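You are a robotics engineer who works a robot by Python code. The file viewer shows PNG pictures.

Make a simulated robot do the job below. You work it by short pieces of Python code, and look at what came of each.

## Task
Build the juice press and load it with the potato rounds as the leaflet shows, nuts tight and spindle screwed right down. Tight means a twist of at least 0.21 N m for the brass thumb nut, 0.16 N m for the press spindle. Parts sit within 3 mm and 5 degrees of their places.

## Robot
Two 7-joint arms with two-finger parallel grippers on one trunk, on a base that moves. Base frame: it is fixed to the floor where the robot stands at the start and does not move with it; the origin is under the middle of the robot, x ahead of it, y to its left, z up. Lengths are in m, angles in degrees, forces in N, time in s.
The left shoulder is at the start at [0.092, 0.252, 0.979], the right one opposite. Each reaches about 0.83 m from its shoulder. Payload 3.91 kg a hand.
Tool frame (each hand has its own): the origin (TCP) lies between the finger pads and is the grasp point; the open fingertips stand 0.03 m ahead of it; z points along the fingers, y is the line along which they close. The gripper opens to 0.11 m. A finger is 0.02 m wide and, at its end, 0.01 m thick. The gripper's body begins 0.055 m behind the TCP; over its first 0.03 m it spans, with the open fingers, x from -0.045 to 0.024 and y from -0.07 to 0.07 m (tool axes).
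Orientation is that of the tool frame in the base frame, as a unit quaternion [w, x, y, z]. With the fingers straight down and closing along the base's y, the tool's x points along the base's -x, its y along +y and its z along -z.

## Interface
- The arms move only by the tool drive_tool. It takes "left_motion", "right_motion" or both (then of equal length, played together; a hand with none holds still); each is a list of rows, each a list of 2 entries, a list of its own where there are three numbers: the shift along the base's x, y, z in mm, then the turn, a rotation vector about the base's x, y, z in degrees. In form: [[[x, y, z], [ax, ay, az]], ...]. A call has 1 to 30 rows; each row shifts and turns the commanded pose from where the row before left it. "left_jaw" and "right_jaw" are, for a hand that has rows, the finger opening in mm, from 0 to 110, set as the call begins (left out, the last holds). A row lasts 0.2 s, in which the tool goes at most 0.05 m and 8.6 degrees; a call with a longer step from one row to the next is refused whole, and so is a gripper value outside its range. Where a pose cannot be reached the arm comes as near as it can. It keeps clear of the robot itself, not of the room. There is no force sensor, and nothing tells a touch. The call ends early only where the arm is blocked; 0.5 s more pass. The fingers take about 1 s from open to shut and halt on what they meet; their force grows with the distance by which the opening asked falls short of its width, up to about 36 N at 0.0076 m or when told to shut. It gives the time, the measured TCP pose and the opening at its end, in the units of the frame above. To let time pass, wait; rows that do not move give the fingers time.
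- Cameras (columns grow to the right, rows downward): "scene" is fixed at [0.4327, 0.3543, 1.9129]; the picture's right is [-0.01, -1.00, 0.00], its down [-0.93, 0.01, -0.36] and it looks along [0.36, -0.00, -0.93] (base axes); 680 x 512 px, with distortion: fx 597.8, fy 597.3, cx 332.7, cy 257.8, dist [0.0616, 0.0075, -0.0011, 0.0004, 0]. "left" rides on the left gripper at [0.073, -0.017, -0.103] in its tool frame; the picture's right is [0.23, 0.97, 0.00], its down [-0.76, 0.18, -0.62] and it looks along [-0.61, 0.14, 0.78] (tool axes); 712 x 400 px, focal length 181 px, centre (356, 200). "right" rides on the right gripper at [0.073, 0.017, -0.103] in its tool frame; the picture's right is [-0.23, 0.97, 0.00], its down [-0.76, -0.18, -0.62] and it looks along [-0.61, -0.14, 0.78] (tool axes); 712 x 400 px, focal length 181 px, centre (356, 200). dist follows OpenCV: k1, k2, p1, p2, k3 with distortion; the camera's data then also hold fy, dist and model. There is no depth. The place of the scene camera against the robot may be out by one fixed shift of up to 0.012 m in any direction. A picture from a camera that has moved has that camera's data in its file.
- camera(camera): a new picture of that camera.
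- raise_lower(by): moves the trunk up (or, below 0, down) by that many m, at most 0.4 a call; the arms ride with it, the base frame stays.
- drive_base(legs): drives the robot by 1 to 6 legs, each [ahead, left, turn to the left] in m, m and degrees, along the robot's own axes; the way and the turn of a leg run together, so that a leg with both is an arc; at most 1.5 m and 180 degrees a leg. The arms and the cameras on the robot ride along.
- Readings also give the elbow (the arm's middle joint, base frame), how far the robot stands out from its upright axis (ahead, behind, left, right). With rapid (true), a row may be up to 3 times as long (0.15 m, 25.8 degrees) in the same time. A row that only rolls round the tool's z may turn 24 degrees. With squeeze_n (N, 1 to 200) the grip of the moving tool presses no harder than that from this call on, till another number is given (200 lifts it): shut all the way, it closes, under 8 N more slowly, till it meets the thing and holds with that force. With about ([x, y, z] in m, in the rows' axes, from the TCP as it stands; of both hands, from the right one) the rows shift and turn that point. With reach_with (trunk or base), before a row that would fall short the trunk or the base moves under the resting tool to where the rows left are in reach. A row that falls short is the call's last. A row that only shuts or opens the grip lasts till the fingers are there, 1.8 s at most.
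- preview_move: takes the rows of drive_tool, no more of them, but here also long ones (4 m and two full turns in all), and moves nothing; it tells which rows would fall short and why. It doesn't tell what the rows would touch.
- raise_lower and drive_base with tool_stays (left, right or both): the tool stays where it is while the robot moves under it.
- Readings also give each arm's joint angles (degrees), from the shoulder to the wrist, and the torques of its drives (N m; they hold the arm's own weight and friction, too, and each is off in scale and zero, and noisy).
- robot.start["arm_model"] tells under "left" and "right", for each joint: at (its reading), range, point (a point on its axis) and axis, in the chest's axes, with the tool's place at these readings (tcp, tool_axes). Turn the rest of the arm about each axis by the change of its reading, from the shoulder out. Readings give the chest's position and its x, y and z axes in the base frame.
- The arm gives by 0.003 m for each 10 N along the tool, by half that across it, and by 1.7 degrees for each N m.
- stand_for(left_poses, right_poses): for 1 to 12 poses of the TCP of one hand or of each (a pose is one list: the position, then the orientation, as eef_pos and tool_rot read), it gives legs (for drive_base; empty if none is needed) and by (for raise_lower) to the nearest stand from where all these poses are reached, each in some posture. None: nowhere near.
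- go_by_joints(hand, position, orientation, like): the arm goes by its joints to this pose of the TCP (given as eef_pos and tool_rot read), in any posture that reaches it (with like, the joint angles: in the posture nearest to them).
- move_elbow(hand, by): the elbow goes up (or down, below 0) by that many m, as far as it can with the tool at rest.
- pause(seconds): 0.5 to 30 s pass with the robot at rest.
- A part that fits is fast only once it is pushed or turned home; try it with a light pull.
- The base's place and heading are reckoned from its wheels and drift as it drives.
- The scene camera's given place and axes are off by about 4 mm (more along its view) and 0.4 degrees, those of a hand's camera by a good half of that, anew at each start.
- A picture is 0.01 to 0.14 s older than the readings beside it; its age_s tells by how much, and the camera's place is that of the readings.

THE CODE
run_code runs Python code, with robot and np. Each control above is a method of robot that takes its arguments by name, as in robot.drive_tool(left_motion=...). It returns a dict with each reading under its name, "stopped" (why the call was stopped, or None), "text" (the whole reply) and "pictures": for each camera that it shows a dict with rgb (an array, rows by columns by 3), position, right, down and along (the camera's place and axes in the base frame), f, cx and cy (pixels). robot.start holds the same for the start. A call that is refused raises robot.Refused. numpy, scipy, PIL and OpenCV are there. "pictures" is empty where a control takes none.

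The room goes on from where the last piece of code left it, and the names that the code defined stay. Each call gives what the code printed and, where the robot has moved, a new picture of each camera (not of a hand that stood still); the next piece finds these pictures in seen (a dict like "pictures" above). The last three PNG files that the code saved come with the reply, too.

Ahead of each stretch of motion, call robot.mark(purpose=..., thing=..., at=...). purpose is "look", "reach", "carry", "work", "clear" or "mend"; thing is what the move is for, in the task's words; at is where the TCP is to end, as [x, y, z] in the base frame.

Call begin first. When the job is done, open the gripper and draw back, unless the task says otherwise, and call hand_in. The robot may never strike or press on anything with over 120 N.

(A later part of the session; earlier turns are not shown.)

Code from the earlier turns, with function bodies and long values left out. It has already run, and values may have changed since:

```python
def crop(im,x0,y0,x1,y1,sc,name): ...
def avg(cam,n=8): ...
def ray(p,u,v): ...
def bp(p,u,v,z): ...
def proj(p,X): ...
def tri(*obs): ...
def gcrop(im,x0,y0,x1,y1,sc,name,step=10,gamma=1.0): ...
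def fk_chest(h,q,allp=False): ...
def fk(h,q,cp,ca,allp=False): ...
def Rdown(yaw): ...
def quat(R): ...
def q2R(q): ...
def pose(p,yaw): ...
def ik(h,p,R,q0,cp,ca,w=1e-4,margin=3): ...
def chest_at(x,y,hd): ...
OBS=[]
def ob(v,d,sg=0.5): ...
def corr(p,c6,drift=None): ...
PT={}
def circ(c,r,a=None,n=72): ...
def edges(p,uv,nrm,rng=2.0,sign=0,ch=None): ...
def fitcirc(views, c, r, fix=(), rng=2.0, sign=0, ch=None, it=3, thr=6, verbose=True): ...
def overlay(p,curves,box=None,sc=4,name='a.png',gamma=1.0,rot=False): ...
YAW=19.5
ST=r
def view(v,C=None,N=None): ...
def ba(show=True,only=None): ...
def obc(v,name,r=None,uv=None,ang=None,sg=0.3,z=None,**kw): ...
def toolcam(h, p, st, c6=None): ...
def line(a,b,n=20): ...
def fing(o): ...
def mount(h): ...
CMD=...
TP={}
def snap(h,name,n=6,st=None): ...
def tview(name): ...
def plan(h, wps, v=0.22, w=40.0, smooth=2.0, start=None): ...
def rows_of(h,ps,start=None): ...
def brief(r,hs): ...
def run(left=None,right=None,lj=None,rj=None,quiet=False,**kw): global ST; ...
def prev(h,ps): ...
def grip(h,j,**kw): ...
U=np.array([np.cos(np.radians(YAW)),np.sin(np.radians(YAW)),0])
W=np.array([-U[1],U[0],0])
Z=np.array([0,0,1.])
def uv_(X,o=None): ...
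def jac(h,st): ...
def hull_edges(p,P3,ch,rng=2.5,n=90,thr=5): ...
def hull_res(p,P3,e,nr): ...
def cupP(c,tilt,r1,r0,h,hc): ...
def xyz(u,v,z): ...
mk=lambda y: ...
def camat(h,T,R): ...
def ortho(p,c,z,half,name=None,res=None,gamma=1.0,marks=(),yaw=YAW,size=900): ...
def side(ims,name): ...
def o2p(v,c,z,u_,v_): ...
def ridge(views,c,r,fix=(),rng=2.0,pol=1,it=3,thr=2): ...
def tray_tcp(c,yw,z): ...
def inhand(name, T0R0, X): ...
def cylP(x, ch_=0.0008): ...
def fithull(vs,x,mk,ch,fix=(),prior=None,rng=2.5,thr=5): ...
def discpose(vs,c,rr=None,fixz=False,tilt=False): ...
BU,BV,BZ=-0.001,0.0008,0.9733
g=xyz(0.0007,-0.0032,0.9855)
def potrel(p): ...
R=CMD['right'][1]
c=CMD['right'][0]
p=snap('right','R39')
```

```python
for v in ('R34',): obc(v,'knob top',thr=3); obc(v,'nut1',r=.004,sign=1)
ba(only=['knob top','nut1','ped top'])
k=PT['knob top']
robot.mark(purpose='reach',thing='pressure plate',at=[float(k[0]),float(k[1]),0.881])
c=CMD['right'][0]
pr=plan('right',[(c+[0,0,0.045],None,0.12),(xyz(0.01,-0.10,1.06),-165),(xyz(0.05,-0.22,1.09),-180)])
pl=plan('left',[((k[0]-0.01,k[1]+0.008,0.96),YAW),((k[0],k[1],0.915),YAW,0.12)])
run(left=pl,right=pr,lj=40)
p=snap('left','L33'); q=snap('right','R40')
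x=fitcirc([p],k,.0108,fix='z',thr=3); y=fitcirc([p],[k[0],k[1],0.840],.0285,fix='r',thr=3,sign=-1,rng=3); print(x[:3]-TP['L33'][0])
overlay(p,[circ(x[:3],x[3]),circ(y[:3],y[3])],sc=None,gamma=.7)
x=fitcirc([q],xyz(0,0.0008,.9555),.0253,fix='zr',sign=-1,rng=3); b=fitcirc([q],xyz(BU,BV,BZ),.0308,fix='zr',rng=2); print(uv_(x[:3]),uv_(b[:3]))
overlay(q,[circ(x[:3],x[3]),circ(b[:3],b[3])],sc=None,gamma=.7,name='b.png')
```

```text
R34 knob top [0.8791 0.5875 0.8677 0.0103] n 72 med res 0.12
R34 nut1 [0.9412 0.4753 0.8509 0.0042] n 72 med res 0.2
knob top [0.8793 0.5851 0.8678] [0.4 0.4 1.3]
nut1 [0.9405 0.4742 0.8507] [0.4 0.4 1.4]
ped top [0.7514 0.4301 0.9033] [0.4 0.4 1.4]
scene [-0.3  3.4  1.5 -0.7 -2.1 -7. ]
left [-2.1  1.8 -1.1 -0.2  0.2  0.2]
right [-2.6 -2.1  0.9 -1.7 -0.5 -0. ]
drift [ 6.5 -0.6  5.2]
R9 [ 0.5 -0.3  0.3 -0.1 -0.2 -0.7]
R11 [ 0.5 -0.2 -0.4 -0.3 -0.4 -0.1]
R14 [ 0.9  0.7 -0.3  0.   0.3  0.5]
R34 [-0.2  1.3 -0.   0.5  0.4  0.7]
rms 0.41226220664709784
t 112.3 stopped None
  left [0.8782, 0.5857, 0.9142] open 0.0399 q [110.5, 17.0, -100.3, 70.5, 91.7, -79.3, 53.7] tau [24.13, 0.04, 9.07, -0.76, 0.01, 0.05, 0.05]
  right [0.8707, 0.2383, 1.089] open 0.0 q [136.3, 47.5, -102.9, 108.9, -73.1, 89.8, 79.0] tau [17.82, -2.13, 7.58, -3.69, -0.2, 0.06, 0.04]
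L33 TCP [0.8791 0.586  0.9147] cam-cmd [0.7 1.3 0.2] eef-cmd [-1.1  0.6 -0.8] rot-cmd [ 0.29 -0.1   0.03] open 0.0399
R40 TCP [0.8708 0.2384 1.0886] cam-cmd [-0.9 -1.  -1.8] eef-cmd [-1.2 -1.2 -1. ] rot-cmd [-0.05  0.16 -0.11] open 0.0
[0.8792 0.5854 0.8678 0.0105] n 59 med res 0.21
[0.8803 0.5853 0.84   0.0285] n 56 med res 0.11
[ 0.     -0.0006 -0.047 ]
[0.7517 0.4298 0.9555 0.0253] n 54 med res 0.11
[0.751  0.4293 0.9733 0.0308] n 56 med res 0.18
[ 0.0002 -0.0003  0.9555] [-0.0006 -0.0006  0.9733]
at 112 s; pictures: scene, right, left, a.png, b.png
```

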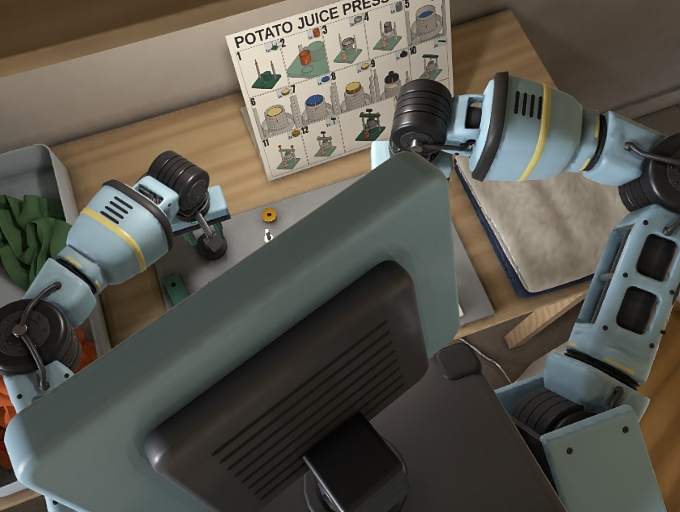

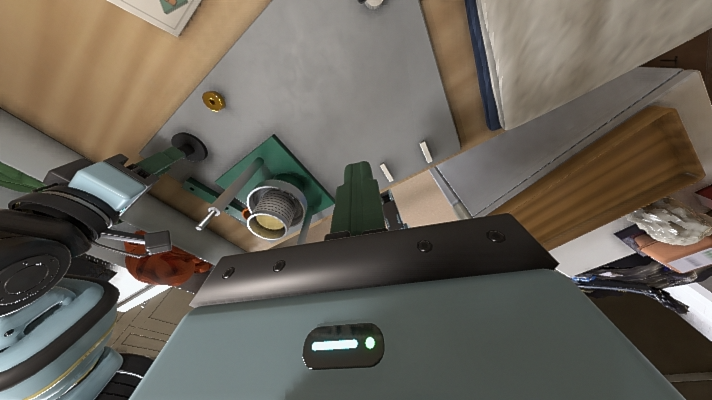

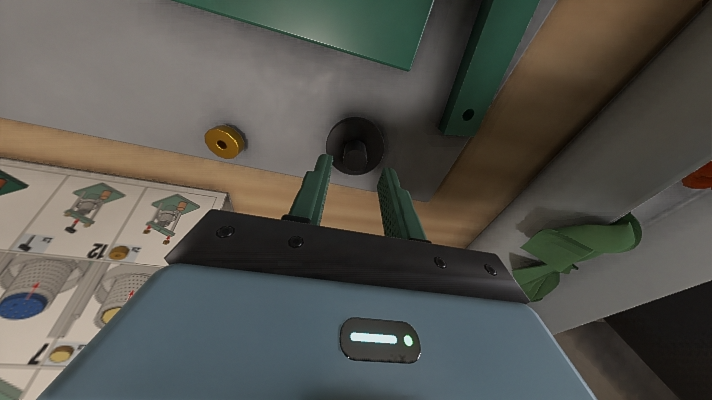

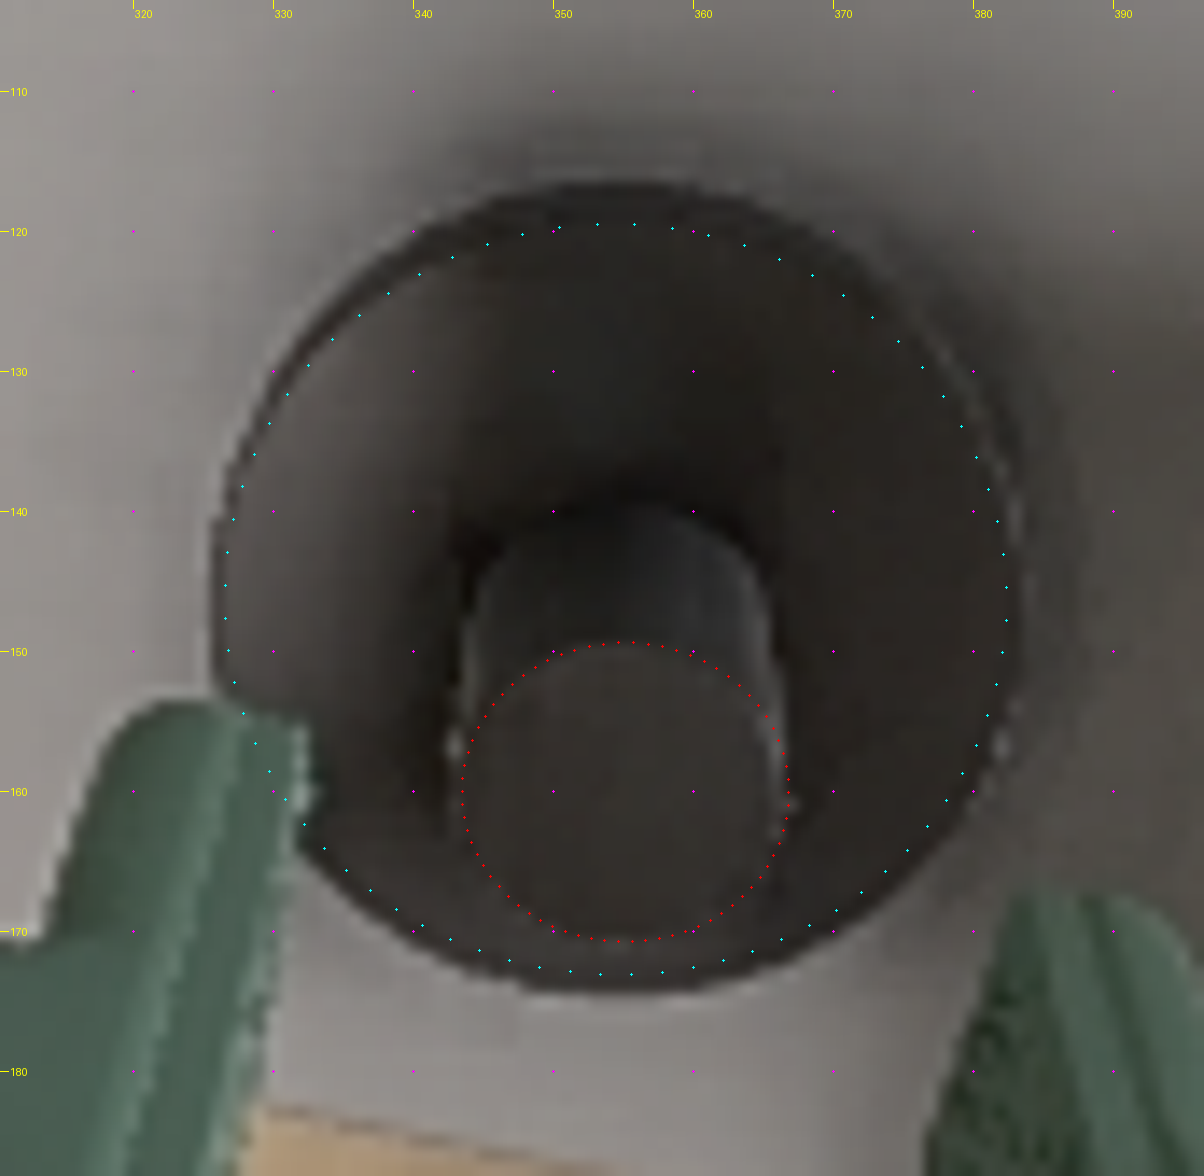

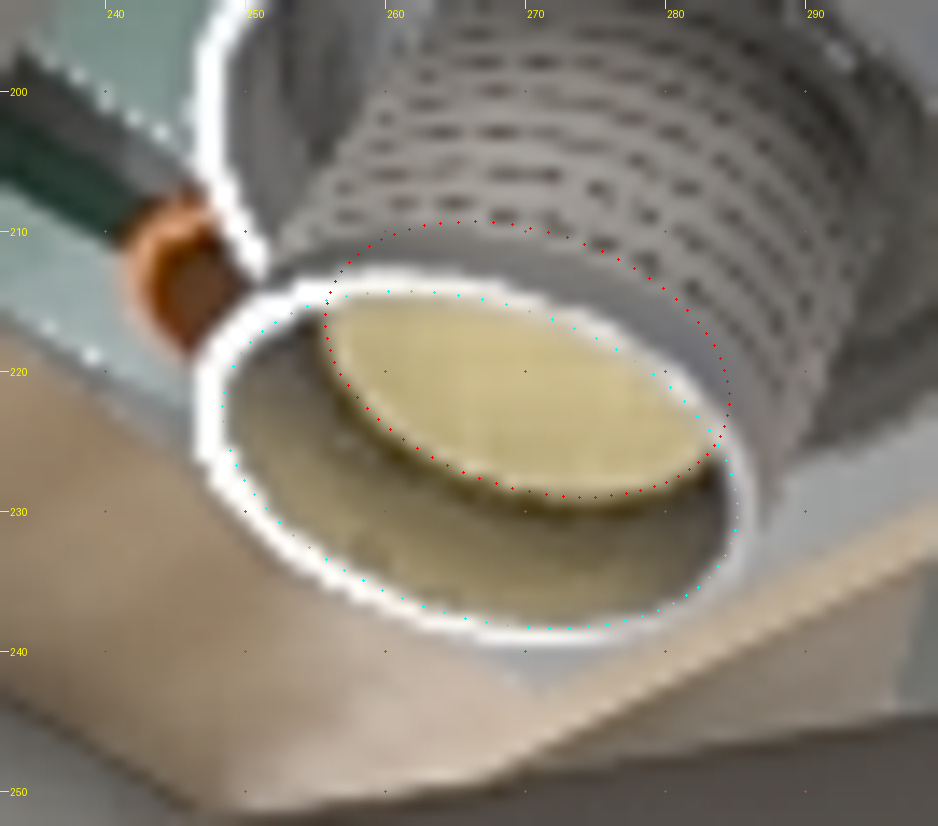

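```python
DK=[-1,-1,-1.]
pp=fithull([view(v) for v in('L33','L3','S0','L4')],[0.8795,0.5852,0.8335,0.841,0.0293],cylP,DK,fix=(2,),thr=8)
g=np.array([0.8797,0.5846,0.8815])
run(left=plan('left',[(g,None,0.08)]),quiet=True)
grip('left',0,squeeze_n=25)
p=snap('left','L34'); T,R=TP['L34']
x=fithull([p],pp,cylP,DK,fix=(2,3,4),thr=8); dT=R.T@(np.array([x[0],x[1],0.8335])-T); print('plate bottom centre in tool',dT)
robot.mark(purpose='carry',thing='pressure plate',at=list(map(float,xyz(BU,BV,1.003))))
ps=plan('left',[(g+[0,0,0.035],None,0.12),(xyz(0.11,0.12,0.99),None),(xyz(0.0,0.10,1.045),None),(xyz(BU,BV+.008,1.045),None,.18),(xyz(BU,BV,1.029),None,0.06)])
run(left=ps)
p=snap('left','L35'); q=snap('right','R41'); T,R=TP['L35']; c=T+R@dT; print(uv_(c))
mk_=[circ(xyz(BU,BV,BZ),.0308),circ(xyz(BU,BV,BZ),.0338),circ(c,.0293),circ(c+[0,0,pp[3]-pp[2]],.0293)]
side([ortho(v,xyz(BU,BV,0),BZ,0.05,size=900,gamma=.7,marks=mk_) for v in (p,q)],'a.png')
```

```text
[0.8799 0.5849 0.8335 0.8437 0.0295] [87, 88, 90, 89] 0.11
t 114.7 stopped None
  left [0.8785, 0.5842, 0.8812] open 0.0208 q [107.1, 16.1, -100.9, 68.5, 89.5, -76.7, 53.1] tau [23.55, -0.54, 8.8, -0.75, 0.0, 0.03, 0.02]
L34 TCP [0.8799 0.5849 0.8812] cam-cmd [ 1.5  0.9 -0.3] eef-cmd [-1.2 -0.4 -0.3] rot-cmd [ 0.23 -0.1   0.01] open 0.0208
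[0.8804 0.5848 0.8335 0.8437 0.0295] [73] 0.22
plate bottom centre in tool [-0.0003 -0.0004  0.0477]
t 117.8 stopped None
  left [0.7488, 0.4296, 1.0294] open 0.0202 q [123.8, 13.5, -94.6, 104.0, 100.1, -85.4, 89.8] tau [19.22, 0.94, 9.85, -2.28, -0.09, 0.1, 0.06]
L35 TCP [0.7492 0.4308 1.0288] cam-cmd [-0.6  1.5 -0.8] eef-cmd [-1.3 -1.   0.4] rot-cmd [-0.15 -0.02  0.07] open 0.0202
R41 TCP [0.8712 0.2386 1.0884] cam-cmd [-0.6 -0.7 -2.1] eef-cmd [-0.8 -1.  -1.2] rot-cmd [-0.1   0.13 -0.09] open 0.0
[-0.0016  0.0009  0.9811]
at 118 s; pictures: scene, left, a.png
```

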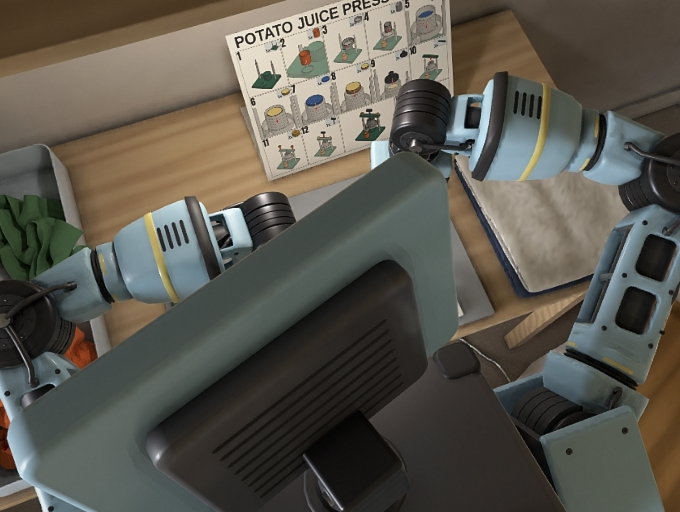

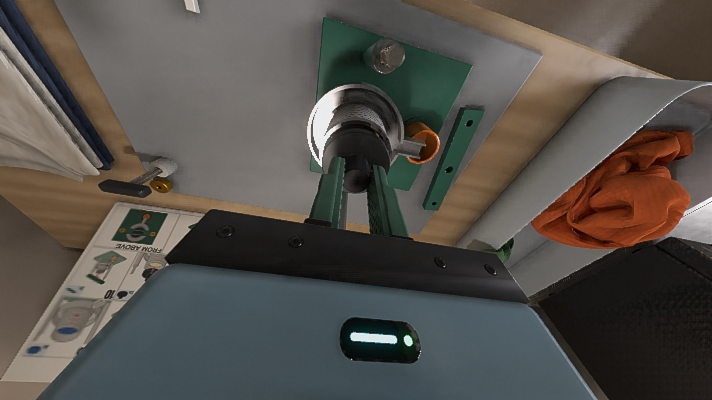

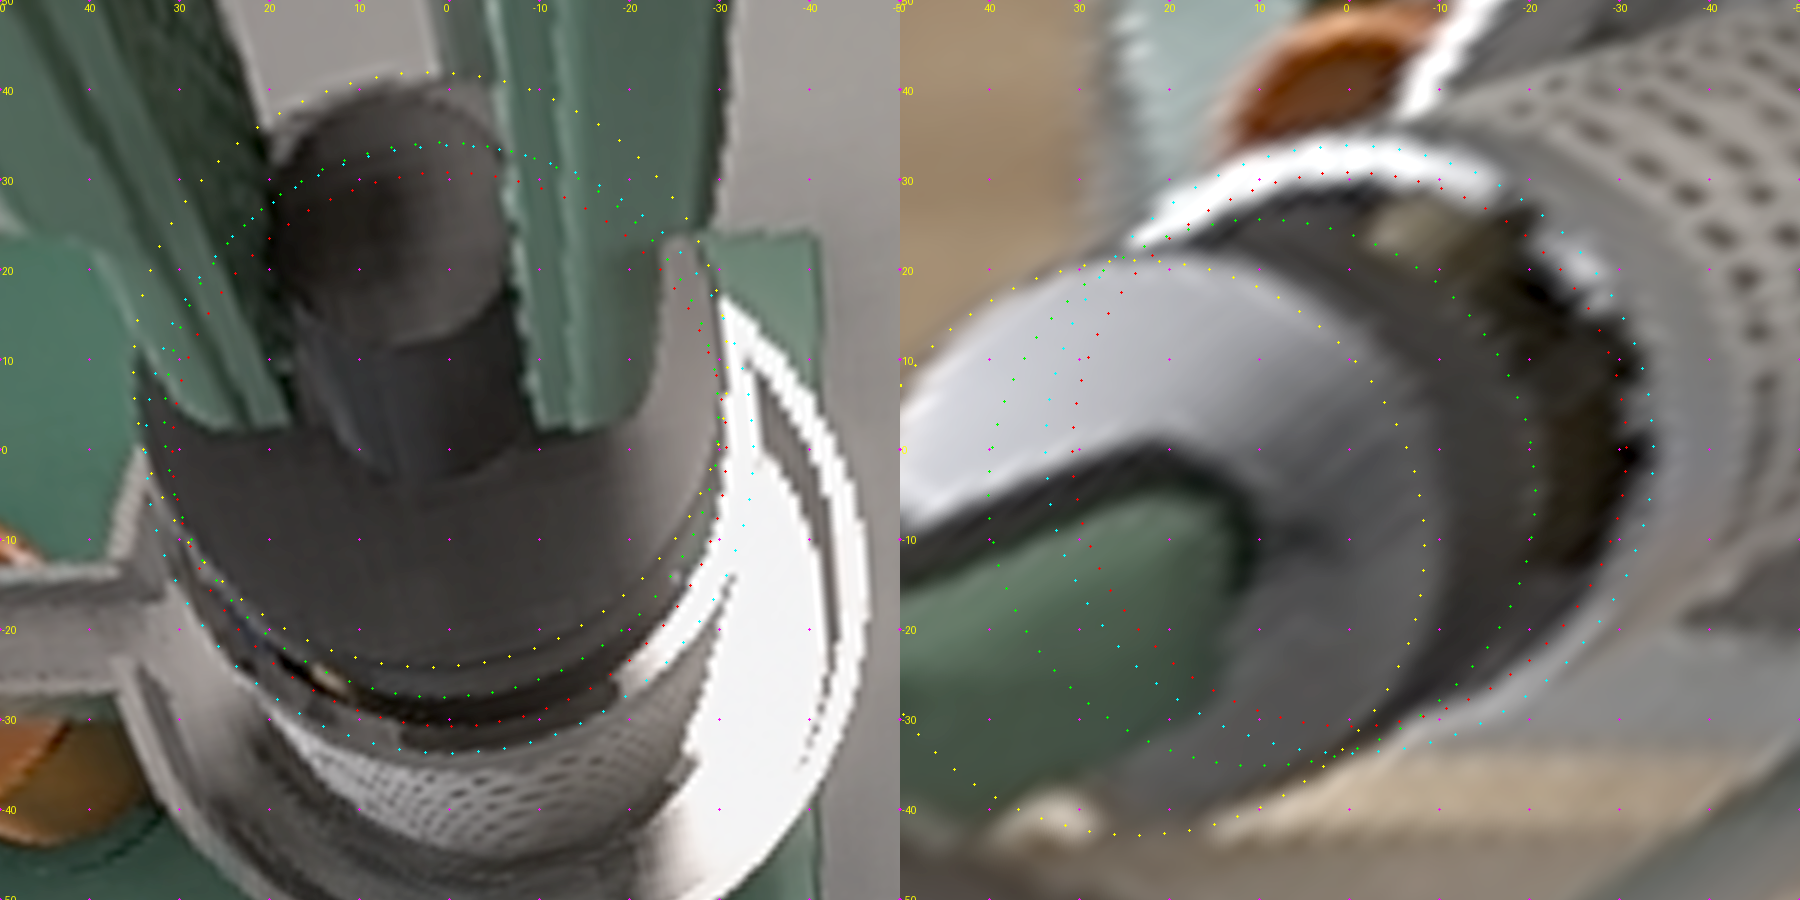

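```python
c=CMD['left'][0]+0.0008*U
run(left=plan('left',[(c-0.012*Z,None,0.025)]))
t=np.array(ST['left_joint torques']); dz=ST['left_eef_pos'][2]-CMD['left'][0][2]; print(dz)
if dz<0.0017 and t[2]>8.9:
    run(left=plan('left',[((c[0],c[1],1.002),None,0.025)]))
p=snap('left','L36'); q=snap('right','R42'); T,R=TP['L36']; c=T+R@dT; print(uv_(c))
mk_=[circ(xyz(BU,BV,BZ),.0308),circ(xyz(BU,BV,BZ),.0338),circ(c+[0,0,pp[3]-pp[2]],.0293)]
side([ortho(v,xyz(BU,BV,0),BZ,0.05,size=900,gamma=.7,marks=mk_) for v in (p,q)],'a.png')
```

```text
t 118.9 stopped None
  left [0.7506, 0.4305, 1.0172] open 0.0202 q [122.8, 13.6, -95.3, 104.1, 98.9, -84.7, 89.8] tau [18.78, 0.33, 9.82, -2.36, -0.1, 0.06, -0.02]
0.00020000000000020002
t 120.1 stopped None
  left [0.75, 0.4314, 1.0034] open 0.0202 q [121.4, 13.4, -96.4, 104.2, 97.2, -83.7, 90.1] tau [17.82, -0.29, 8.79, -2.22, -0.08, 0.12, 0.06]
L36 TCP [0.7506 0.4318 1.0025] cam-cmd [ 0.3  1.3 -0.4] eef-cmd [-0.9  0.5  1.4] rot-cmd [-0.04 -0.12  0.06] open 0.0202
R42 TCP [0.8711 0.2386 1.0885] cam-cmd [-0.7 -0.7 -1.9] eef-cmd [-0.9 -1.  -1.1] rot-cmd [-0.09  0.12 -0.09] open 0.0
[0.0002 0.0014 0.9548]
at 120 s; pictures: scene, left, a.png
```

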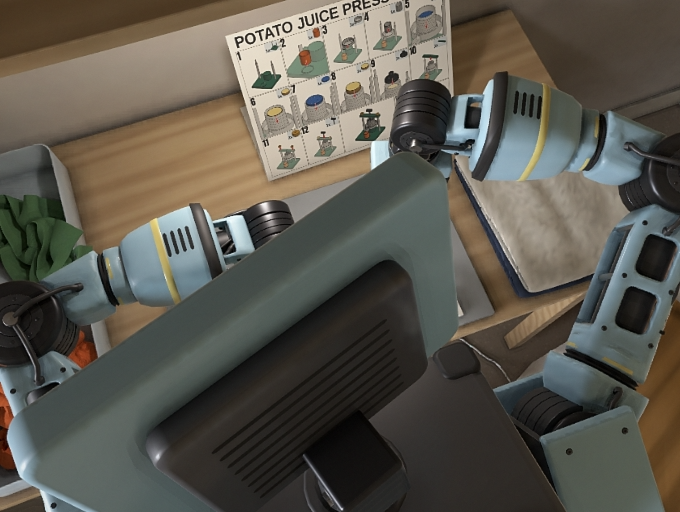

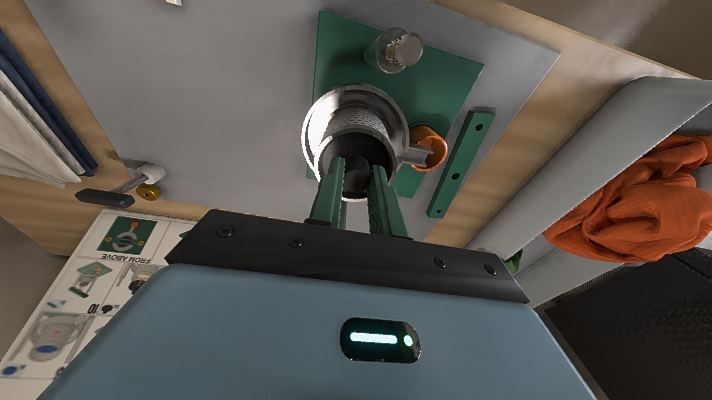

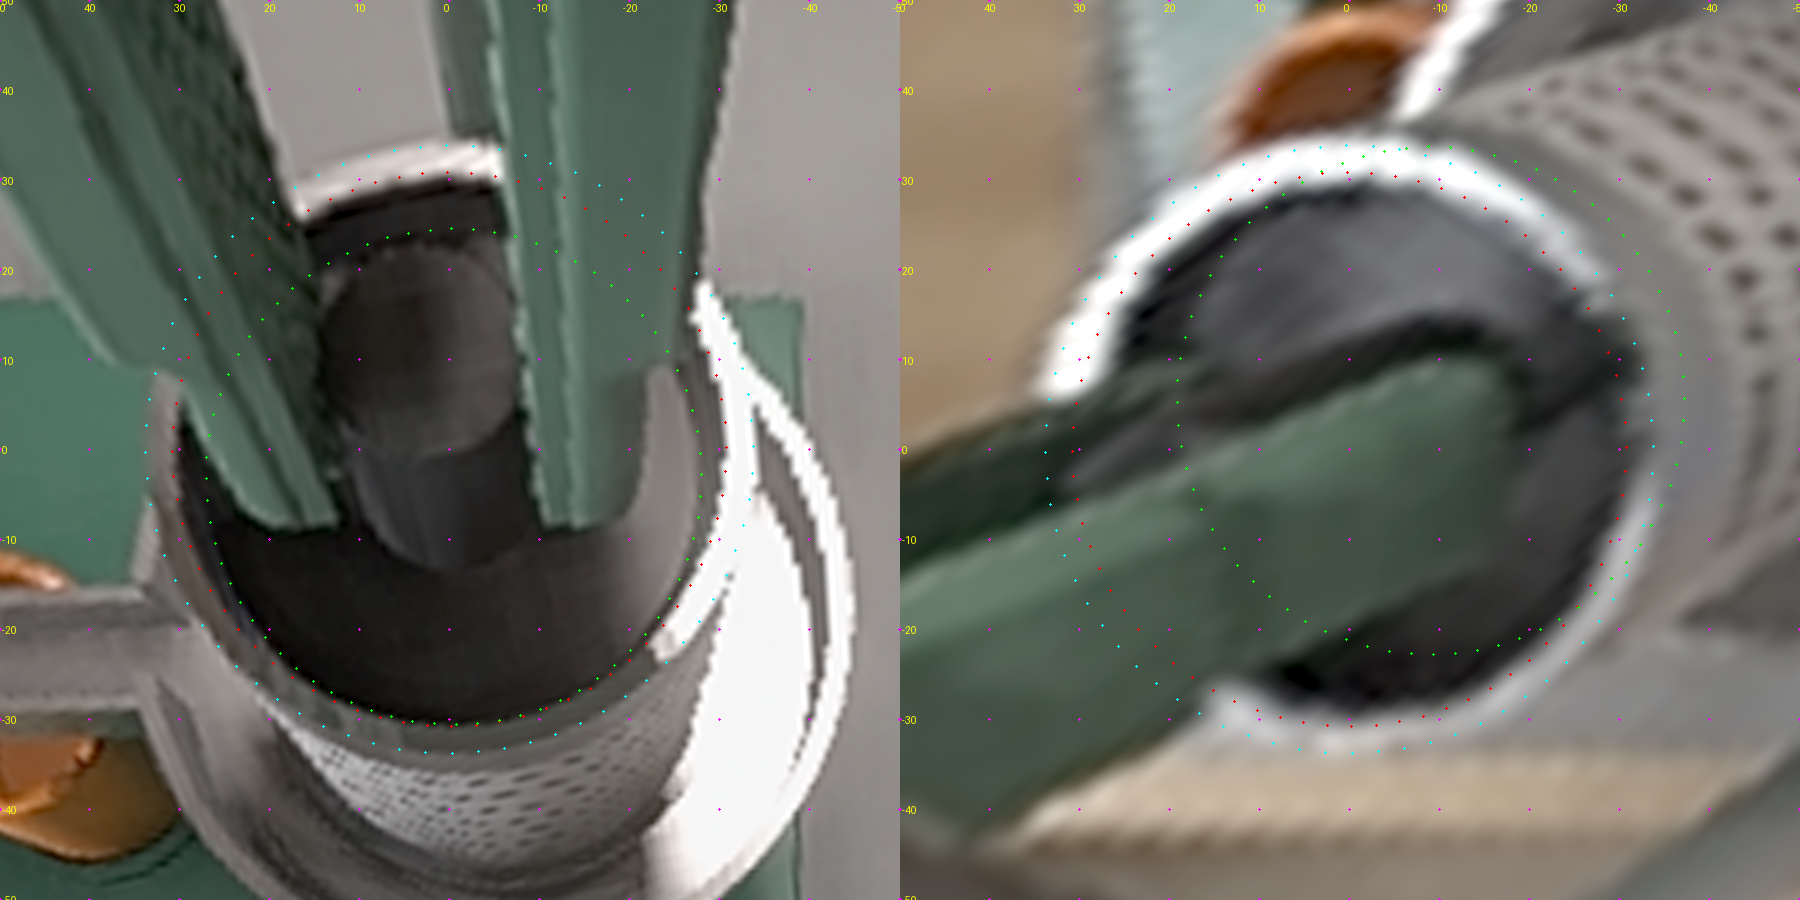

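```python
for v in ('L35','L36'):
    for n in('hole1','holeM','hole2'): obc(v,n,sign=1)
c1=obc('L36','postN top',r=.0031,rng=5,sg=0.6); c2=obc('L36','postN sh',r=.0078,rng=4,sg=0.6,ang=np.arange(-170,60,5.))
overlay(view('L36'),[c1,c2],sc=None,name='c.png',gamma=.8)
m=PT['holeM']; d=PT['hole2']-PT['hole1']; yb=np.degrees(np.arctan2(d[1],d[0])); print(m,yb,np.linalg.norm(d))
robot.mark(purpose='clear',thing='pressure plate',at=list(map(float,xyz(0,0.02,1.04))))
grip('left',30,quiet=True)
c=CMD['left'][0]
run(left=plan('left',[(c+[0,0,0.03],None,0.12)],smooth=1),quiet=True)
robot.mark(purpose='reach',thing='crossbar',at=[float(m[0]),float(m[1]),0.865])
ps=plan('left',[(xyz(0.005,0.11,1.035),None),((m[0],m[1],0.97),yb),((m[0],m[1],0.895),yb,0.15)])
run(left=ps,lj=48)
p=snap('left','L37'); q=snap('right','R43')
cs=[obc('L37',n,sign=1) for n in('hole1','holeM','hole2')]
overlay(p,cs,box=[300,0,440,240],sc=6)
overlay(q,[circ(xyz(BU,BV,BZ),.0308),circ(xyz(0,.0008,.9895),.0105),circ(xyz(0,.0008,.9657),.029)],sc=None,name='b.png')
```

```text
L35 hole1 [0.6611 0.5741 0.8495 0.0047] n 72 med res 0.1
L35 holeM [0.7291 0.6119 0.8495 0.0061] n 72 med res 0.16
L35 hole2 [0.7975 0.6488 0.8496 0.0043] n 72 med res 0.09
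L36 hole1 [0.6614 0.574  0.8495 0.0046] n 72 med res 0.1
L36 holeM [0.7295 0.6115 0.8495 0.0064] n 72 med res 0.1
L36 hole2 [0.7978 0.6486 0.8496 0.004 ] n 72 med res 0.1
L36 postN top [0.6783 0.4045 1.0353 0.0034] n 61 med res 0.31
L36 postN sh [0.678  0.4041 1.0042 0.0077] n 41 med res 0.17
[0.7291 0.6115 0.8495] 28.690034439310615 0.15558045938475915
t 124.2 stopped None
  left [0.7286, 0.6118, 0.8949] open 0.0477 q [112.7, 40.1, -105.5, 110.7, 84.3, -75.4, 80.8] tau [19.15, -0.12, 9.45, 0.38, -0.01, 0.04, 0.06]
L37 TCP [0.7287 0.6125 0.8947] cam-cmd [-0.4  1.7 -0.6] eef-cmd [-0.5  0.3 -0.1] rot-cmd [-0.08 -0.01  0.05] open 0.0477
R43 TCP [0.8711 0.2385 1.0887] cam-cmd [-0.7 -0.8 -1.8] eef-cmd [-1.  -1.1 -0.9] rot-cmd [-0.09  0.12 -0.09] open 0.0
L37 hole1 [0.6609 0.5749 0.8495 0.0048] n 72 med res 0.1
L37 holeM [0.7293 0.6121 0.8495 0.0065] n 72 med res 0.1
L37 hole2 [0.7981 0.6493 0.8496 0.0046] n 72 med res 0.01
at 124 s; pictures: scene, left, c.png, a.png, b.png
```

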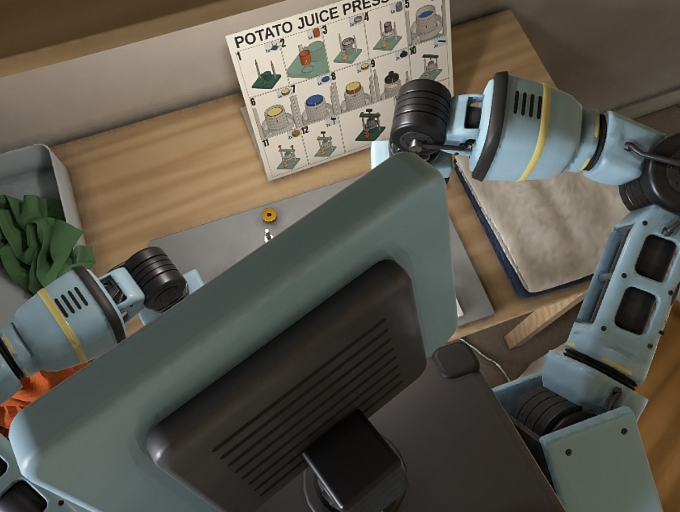

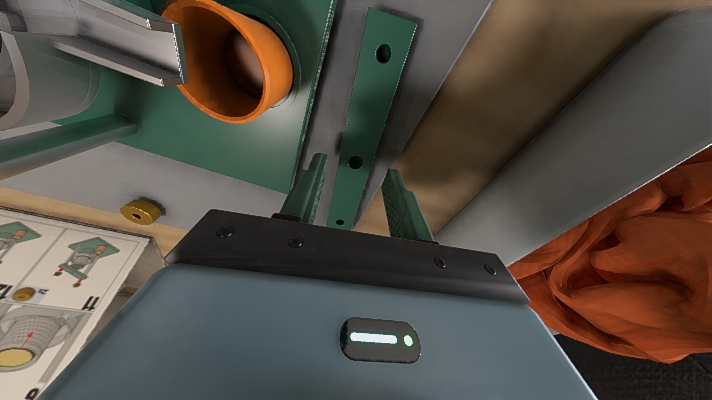

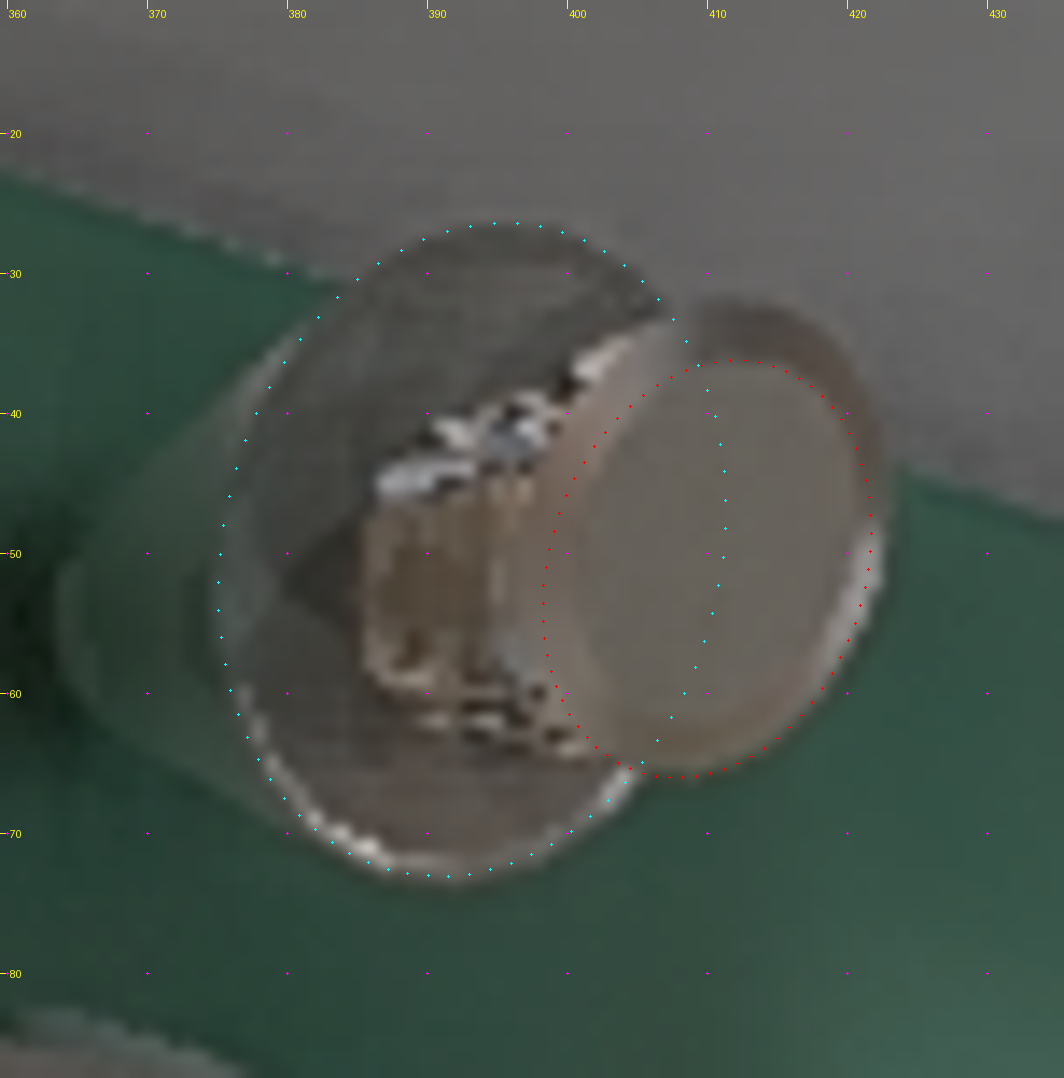

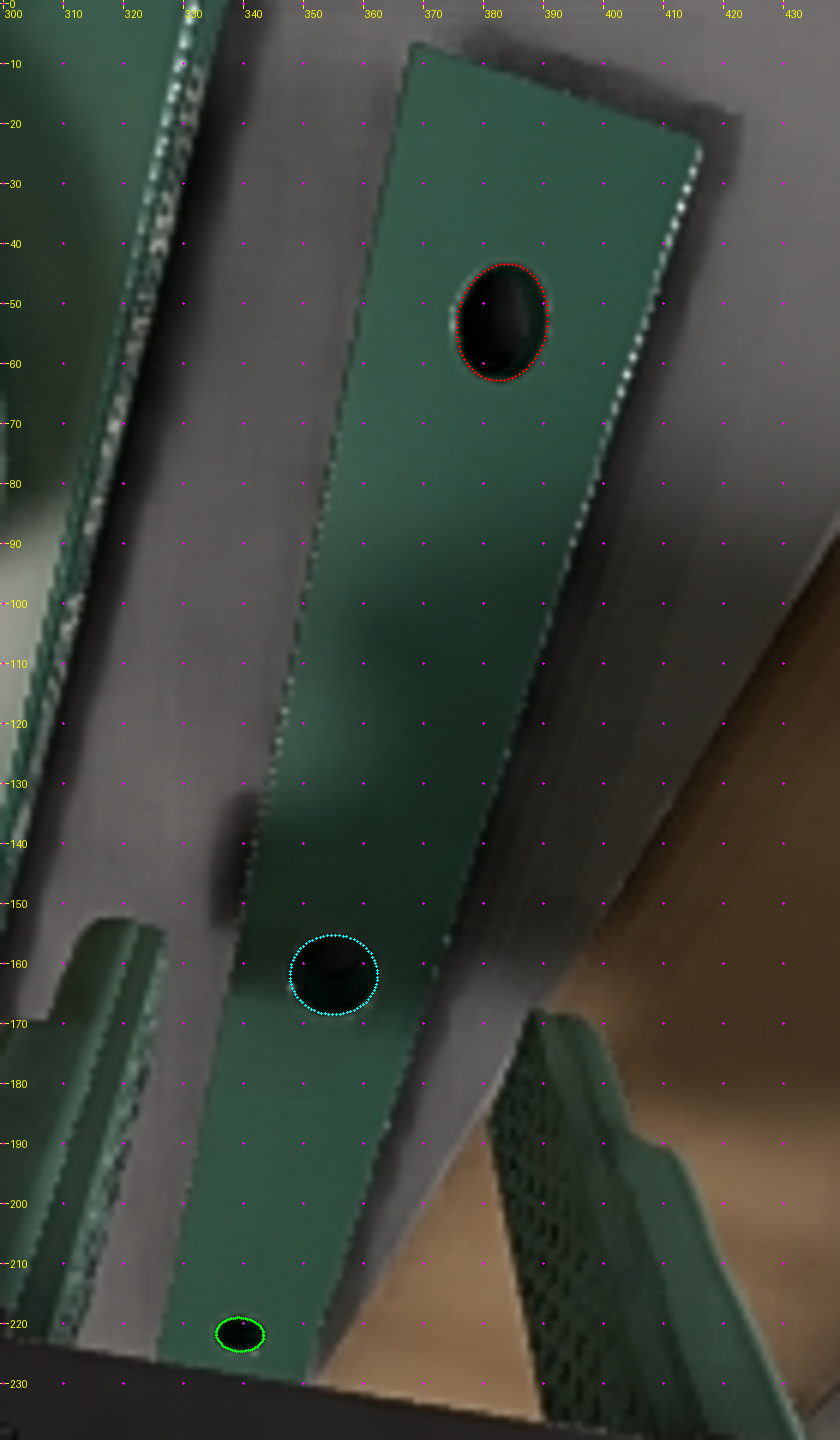

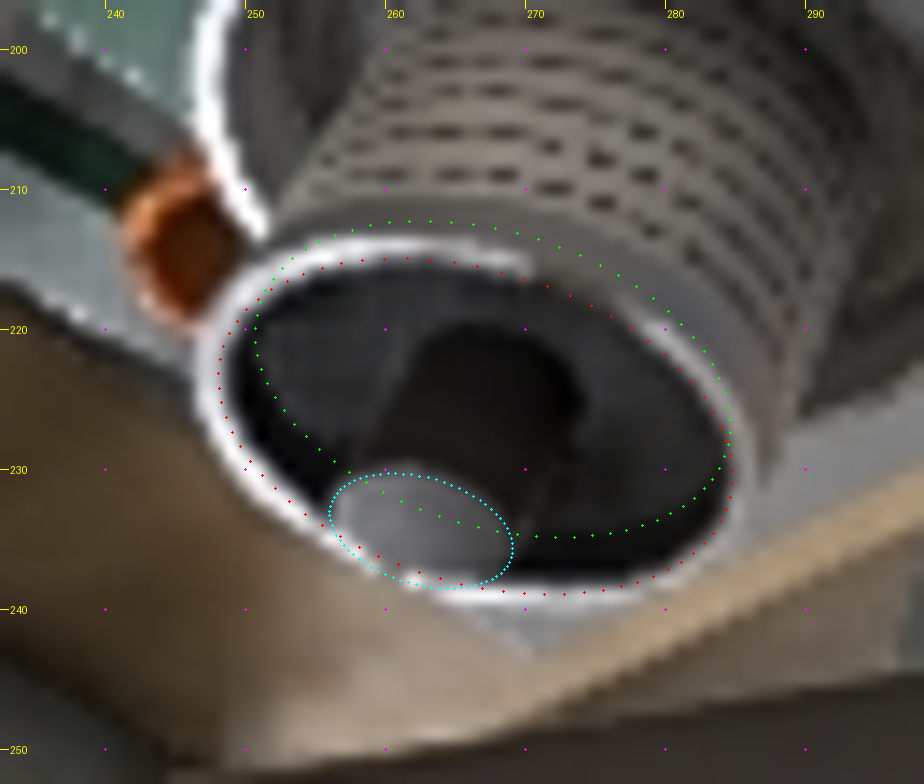

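```python
OBS[:]=[o for o in OBS if not(o[0]=='L36' and o[1]=='postN top')]
ba(only=['postN sh','postF sh','postN top','postF top','ped top','hole1','hole2','holeM'])
SF=PT['postF sh'].copy(); SN=PT['postN sh'].copy(); d=SF-SN; ys=np.degrees(np.arctan2(d[1],d[0])); mid=(SF+SN)/2; print(ys,np.linalg.norm(d),mid)
g=np.array([m[0]+.0004,m[1]-.0004,0.8655])
run(left=plan('left',[(g,None,0.08)]),quiet=True)
grip('left',0,squeeze_n=200)
p=snap('left','L38'); T,R=TP['L38']
def barholes(name):
    t=tview(name); out=[]
    for x0,r_ in((.0778,.0047),(0,.0065)):
        out.append(fitcirc([t],[x0,0,0.0157],r_,fix='z',sign=1,rng=2.5,thr=4))
    return out
barholes('L38'); print('bar top in tool',T[2]-0.8495)
robot.mark(purpose='carry',thing='crossbar',at=[float(mid[0]),float(mid[1]),1.036])
ps=plan('left',[(g+[0,0,0.04],None,0.12),(xyz(0.02,0.15,1.02),24),(xyz(0.002,0.07,1.09),ys),((mid[0]-.002,mid[1]+.006,1.088),ys,.15),((mid[0],mid[1],1.075),ys,0.06)])
run(left=ps)
p=snap('left','L39'); q=snap('right','R44'); H=barholes('L39')
overlay(p,[circ([*SN[:2],1.035],.004),circ([*SF[:2],1.035],.004),circ(SN,.0078)],box=[300,0,440,240],sc=6,gamma=.8)
gcrop(q['rgb'],150,170,330,330,7,'b.png')
```

```text
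hole1 [0.6609 0.5742 0.8495] [0.3 0.3 1.4]
hole2 [0.7974 0.6488 0.8497] [0.4 0.3 1.3]
holeM [0.7291 0.6115 0.8496] [0.3 0.3 1.3]
ped top [0.7514 0.4301 0.9033] [0.4 0.4 1.4]
postF sh [0.825  0.4558 1.0043] [0.4 0.4 1.4]
postF top [0.825  0.4562 1.0347] [0.4 0.4 1.5]
postN sh [0.6781 0.4041 1.0042] [0.4 0.4 1.4]
postN top [0.6776 0.4041 1.0353] [0.5 0.5 1.4]
scene [ 0.1  3.4  1.4 -0.7 -1.8 -7.1]
left [-1.9  2.2 -1.  -0.3  0.2  0.2]
right [-2.6 -2.1  0.8 -1.7 -0.5  0. ]
drift [ 6.2 -0.4  4.8]
R34 [-0.1  1.3 -0.   0.5  0.3  0.7]
L35 [ 0.  -0.1  0.1 -0.  -0.  -0. ]
L36 [ 0.4  0.8 -0.3  0.1  0.1  0.1]
L37 [ 0.4  0.3 -0.8 -0.3 -0.4  0. ]
rms 0.41042652003315055
19.381360716430663 0.15575812084013457 [0.7515 0.4299 1.0042]
t 126.0 stopped None
  left [0.7288, 0.6131, 0.8647] open 0.0299 q [109.4, 39.2, -106.5, 108.8, 81.2, -73.1, 80.7] tau [18.34, 0.25, 9.21, 0.84, -0.03, 0.04, 0.06]
L38 TCP [0.7288 0.6122 0.8652] cam-cmd [-0.8  0.1  0.2] eef-cmd [-0.7  2.  -0.8] rot-cmd [-0.08  0.04  0.07] open 0.0299
[0.0783 0.     0.0157 0.0048] n 72 med res 0.1
[ 0.0003 -0.0001  0.0157  0.0066] n 72 med res 0.1
bar top in tool 0.015693613416217556
t 128.9 stopped None
  left [0.7515, 0.4308, 1.074] open 0.0299 q [129.1, 13.4, -92.1, 101.9, 105.8, -88.5, 88.0] tau [20.01, 1.63, 10.42, -2.92, -0.06, 0.11, 0.06]
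L39 TCP [0.7518 0.4307 1.0742] cam-cmd [ 0.6  0.6 -0.6] eef-cmd [-0.   0.9 -1. ] rot-cmd [-0.    0.16 -0.  ] open 0.0299
R44 TCP [0.8711 0.2386 1.0885] cam-cmd [-0.6 -0.8 -2. ] eef-cmd [-0.9 -1.  -1.1] rot-cmd [-0.15  0.13 -0.08] open 0.0
[0.0782 0.0002 0.0157 0.0049] n 62 med res 0.2
[ 0.001  -0.0003  0.0157  0.0071] n 60 med res 0.22
at 129 s; pictures: scene, left, a.png, b.png
```

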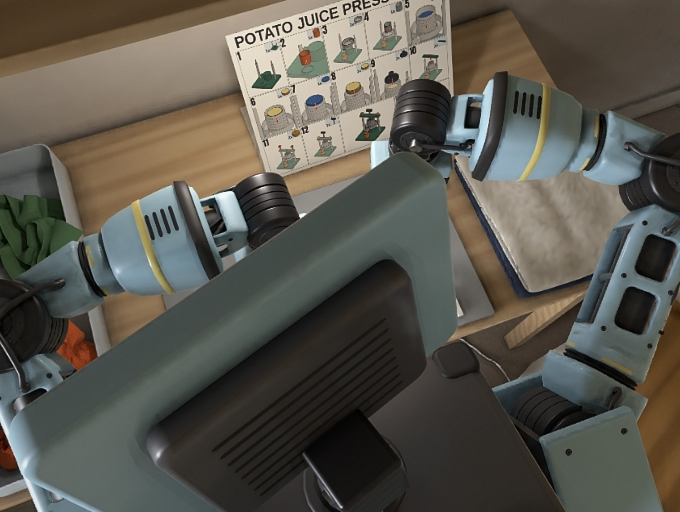

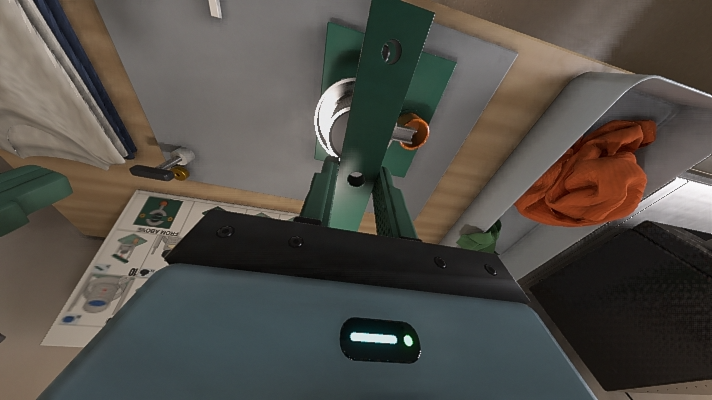

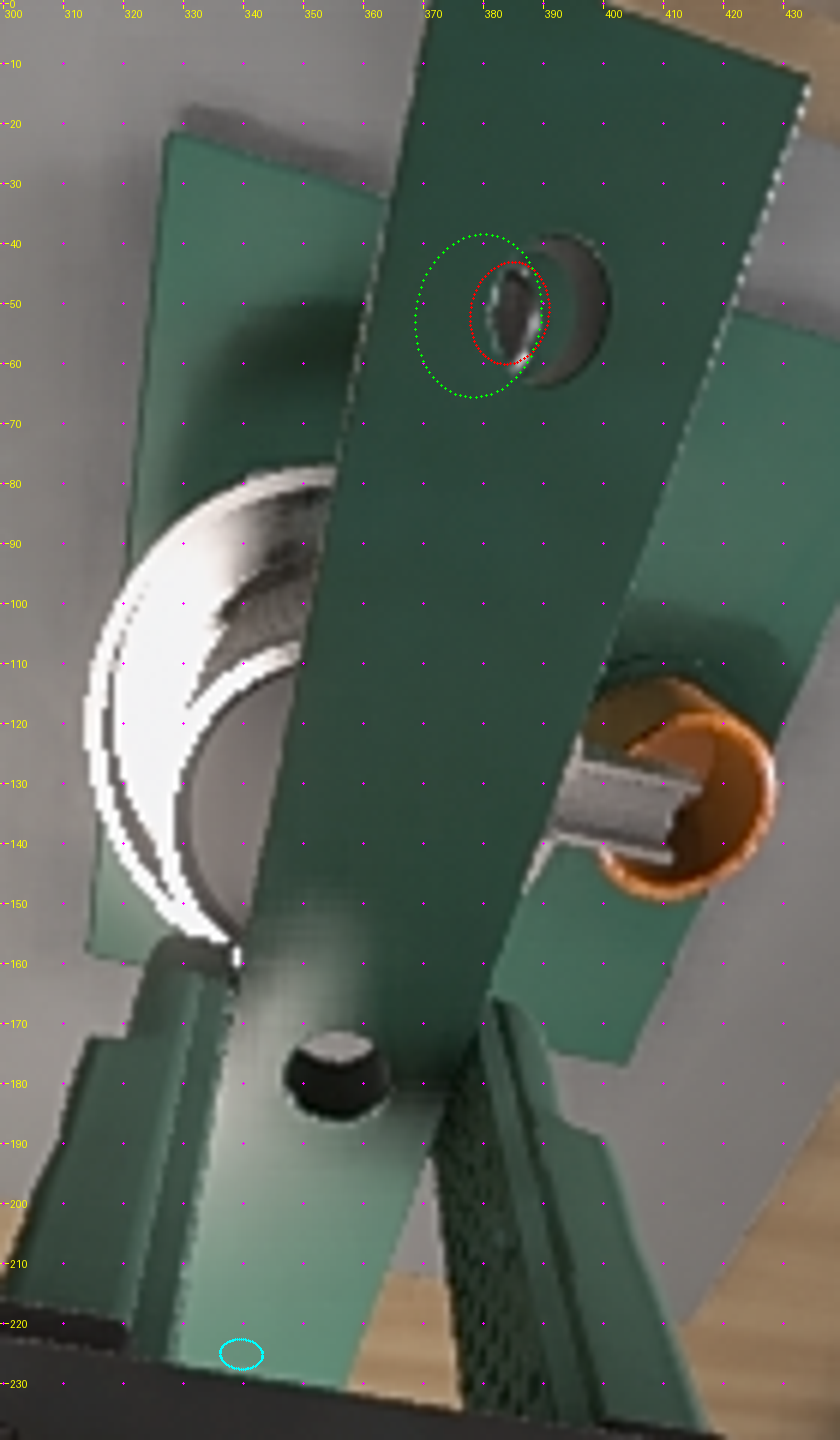

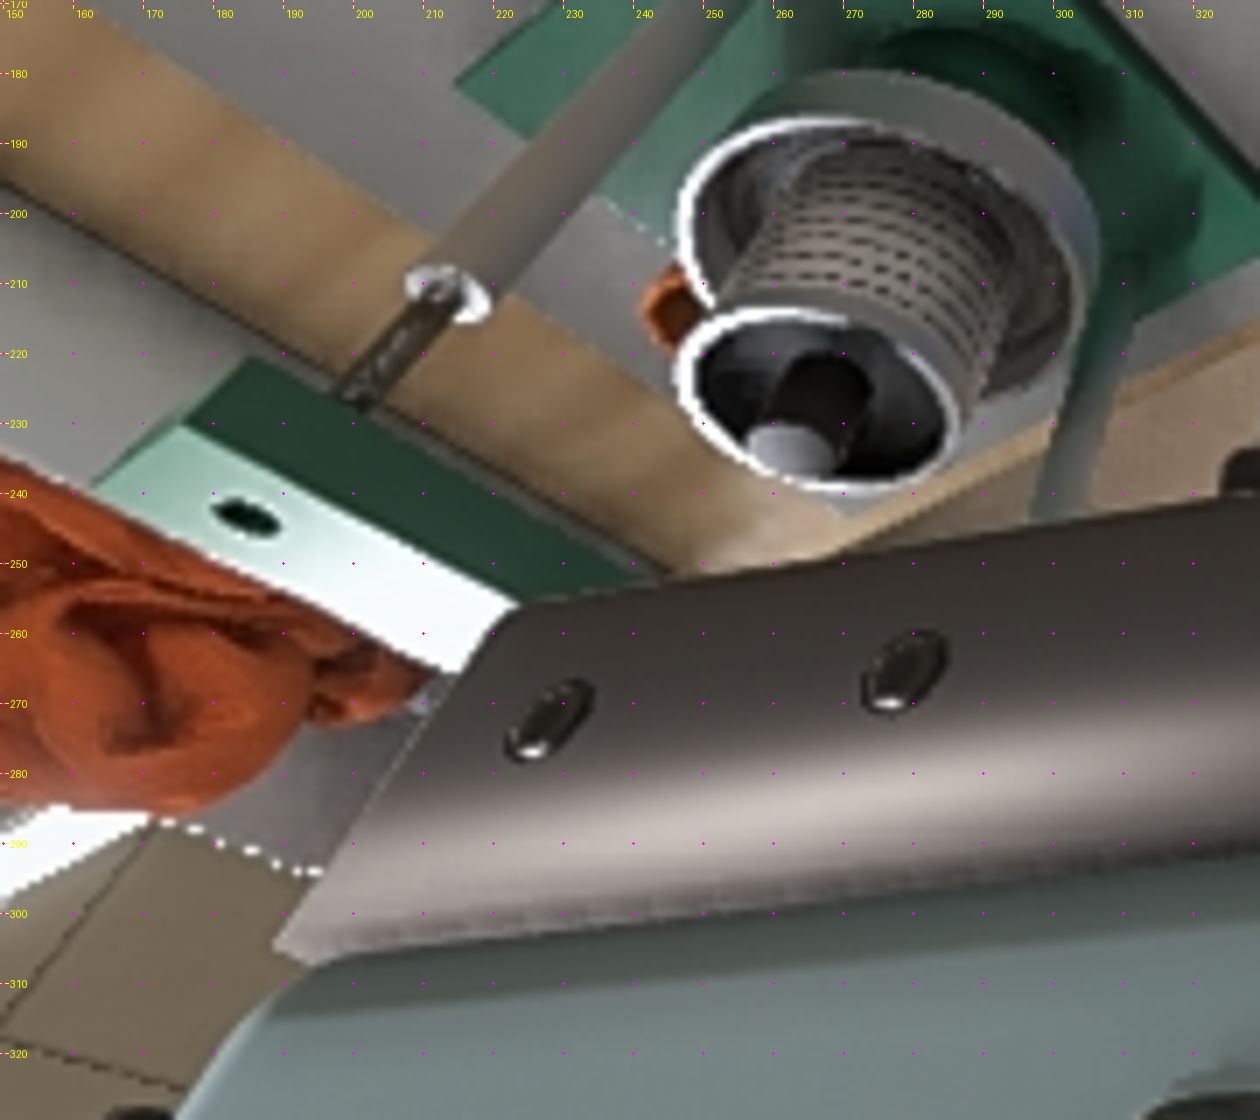

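```python
T,R=TP['L39']; hn=T+R@np.array([.0782,0.0001,.0157]); hf=T+R@np.array([-.0776,-.0001,.0157])
print('near',uv_(hn)-uv_(SN),'far',uv_(hf)-uv_(SF))
a=fitcirc([q],hf,.0047,fix='z',sign=1); b=fitcirc([q],SF,.0076,fix='z',sign=-1,rng=2); print('right cam: far hole - far post',uv_(a[:3])-uv_(b[:3]))
overlay(p,[circ([*SN[:2],1.035],.0031),circ([*SN[:2],1.034],.004),circ(hn,.0048),circ(hn-[0,0,.016],.0048)],box=[372,32,408,70],sc=30,gamma=.7)
cu=fitcirc([p],xyz(-0.0008,.092,.895),.0203,fix='z',sign=1,ch=[1,-.6,-.4]); print(uv_(cu[:3]))
tr=fitcirc([(p,np.arange(-150,-30,3.))],xyz(-.0005,.0007,.9255),.055,fix='zr',rng=1.5); print(uv_(tr[:3]))
```

```text
near [0.0002 0.0007 0.0545] far [0.0002 0.0005 0.054 ]
[0.8243 0.4562 1.0583 0.0046] n 72 med res 0.09
[0.825  0.4553 1.0043 0.0075] n 65 med res 0.1
right cam: far hole - far post [-0.0003  0.0011  0.054 ]
[0.7209 0.5166 0.895  0.0196] n 51 med res 0.11
[0.0001 0.0917 0.895 ]
[0.752  0.4298 0.9255 0.055 ] n 39 med res 0.11
[ 0.0005 -0.0005  0.9255]
at 129 s; pictures: a.png
```

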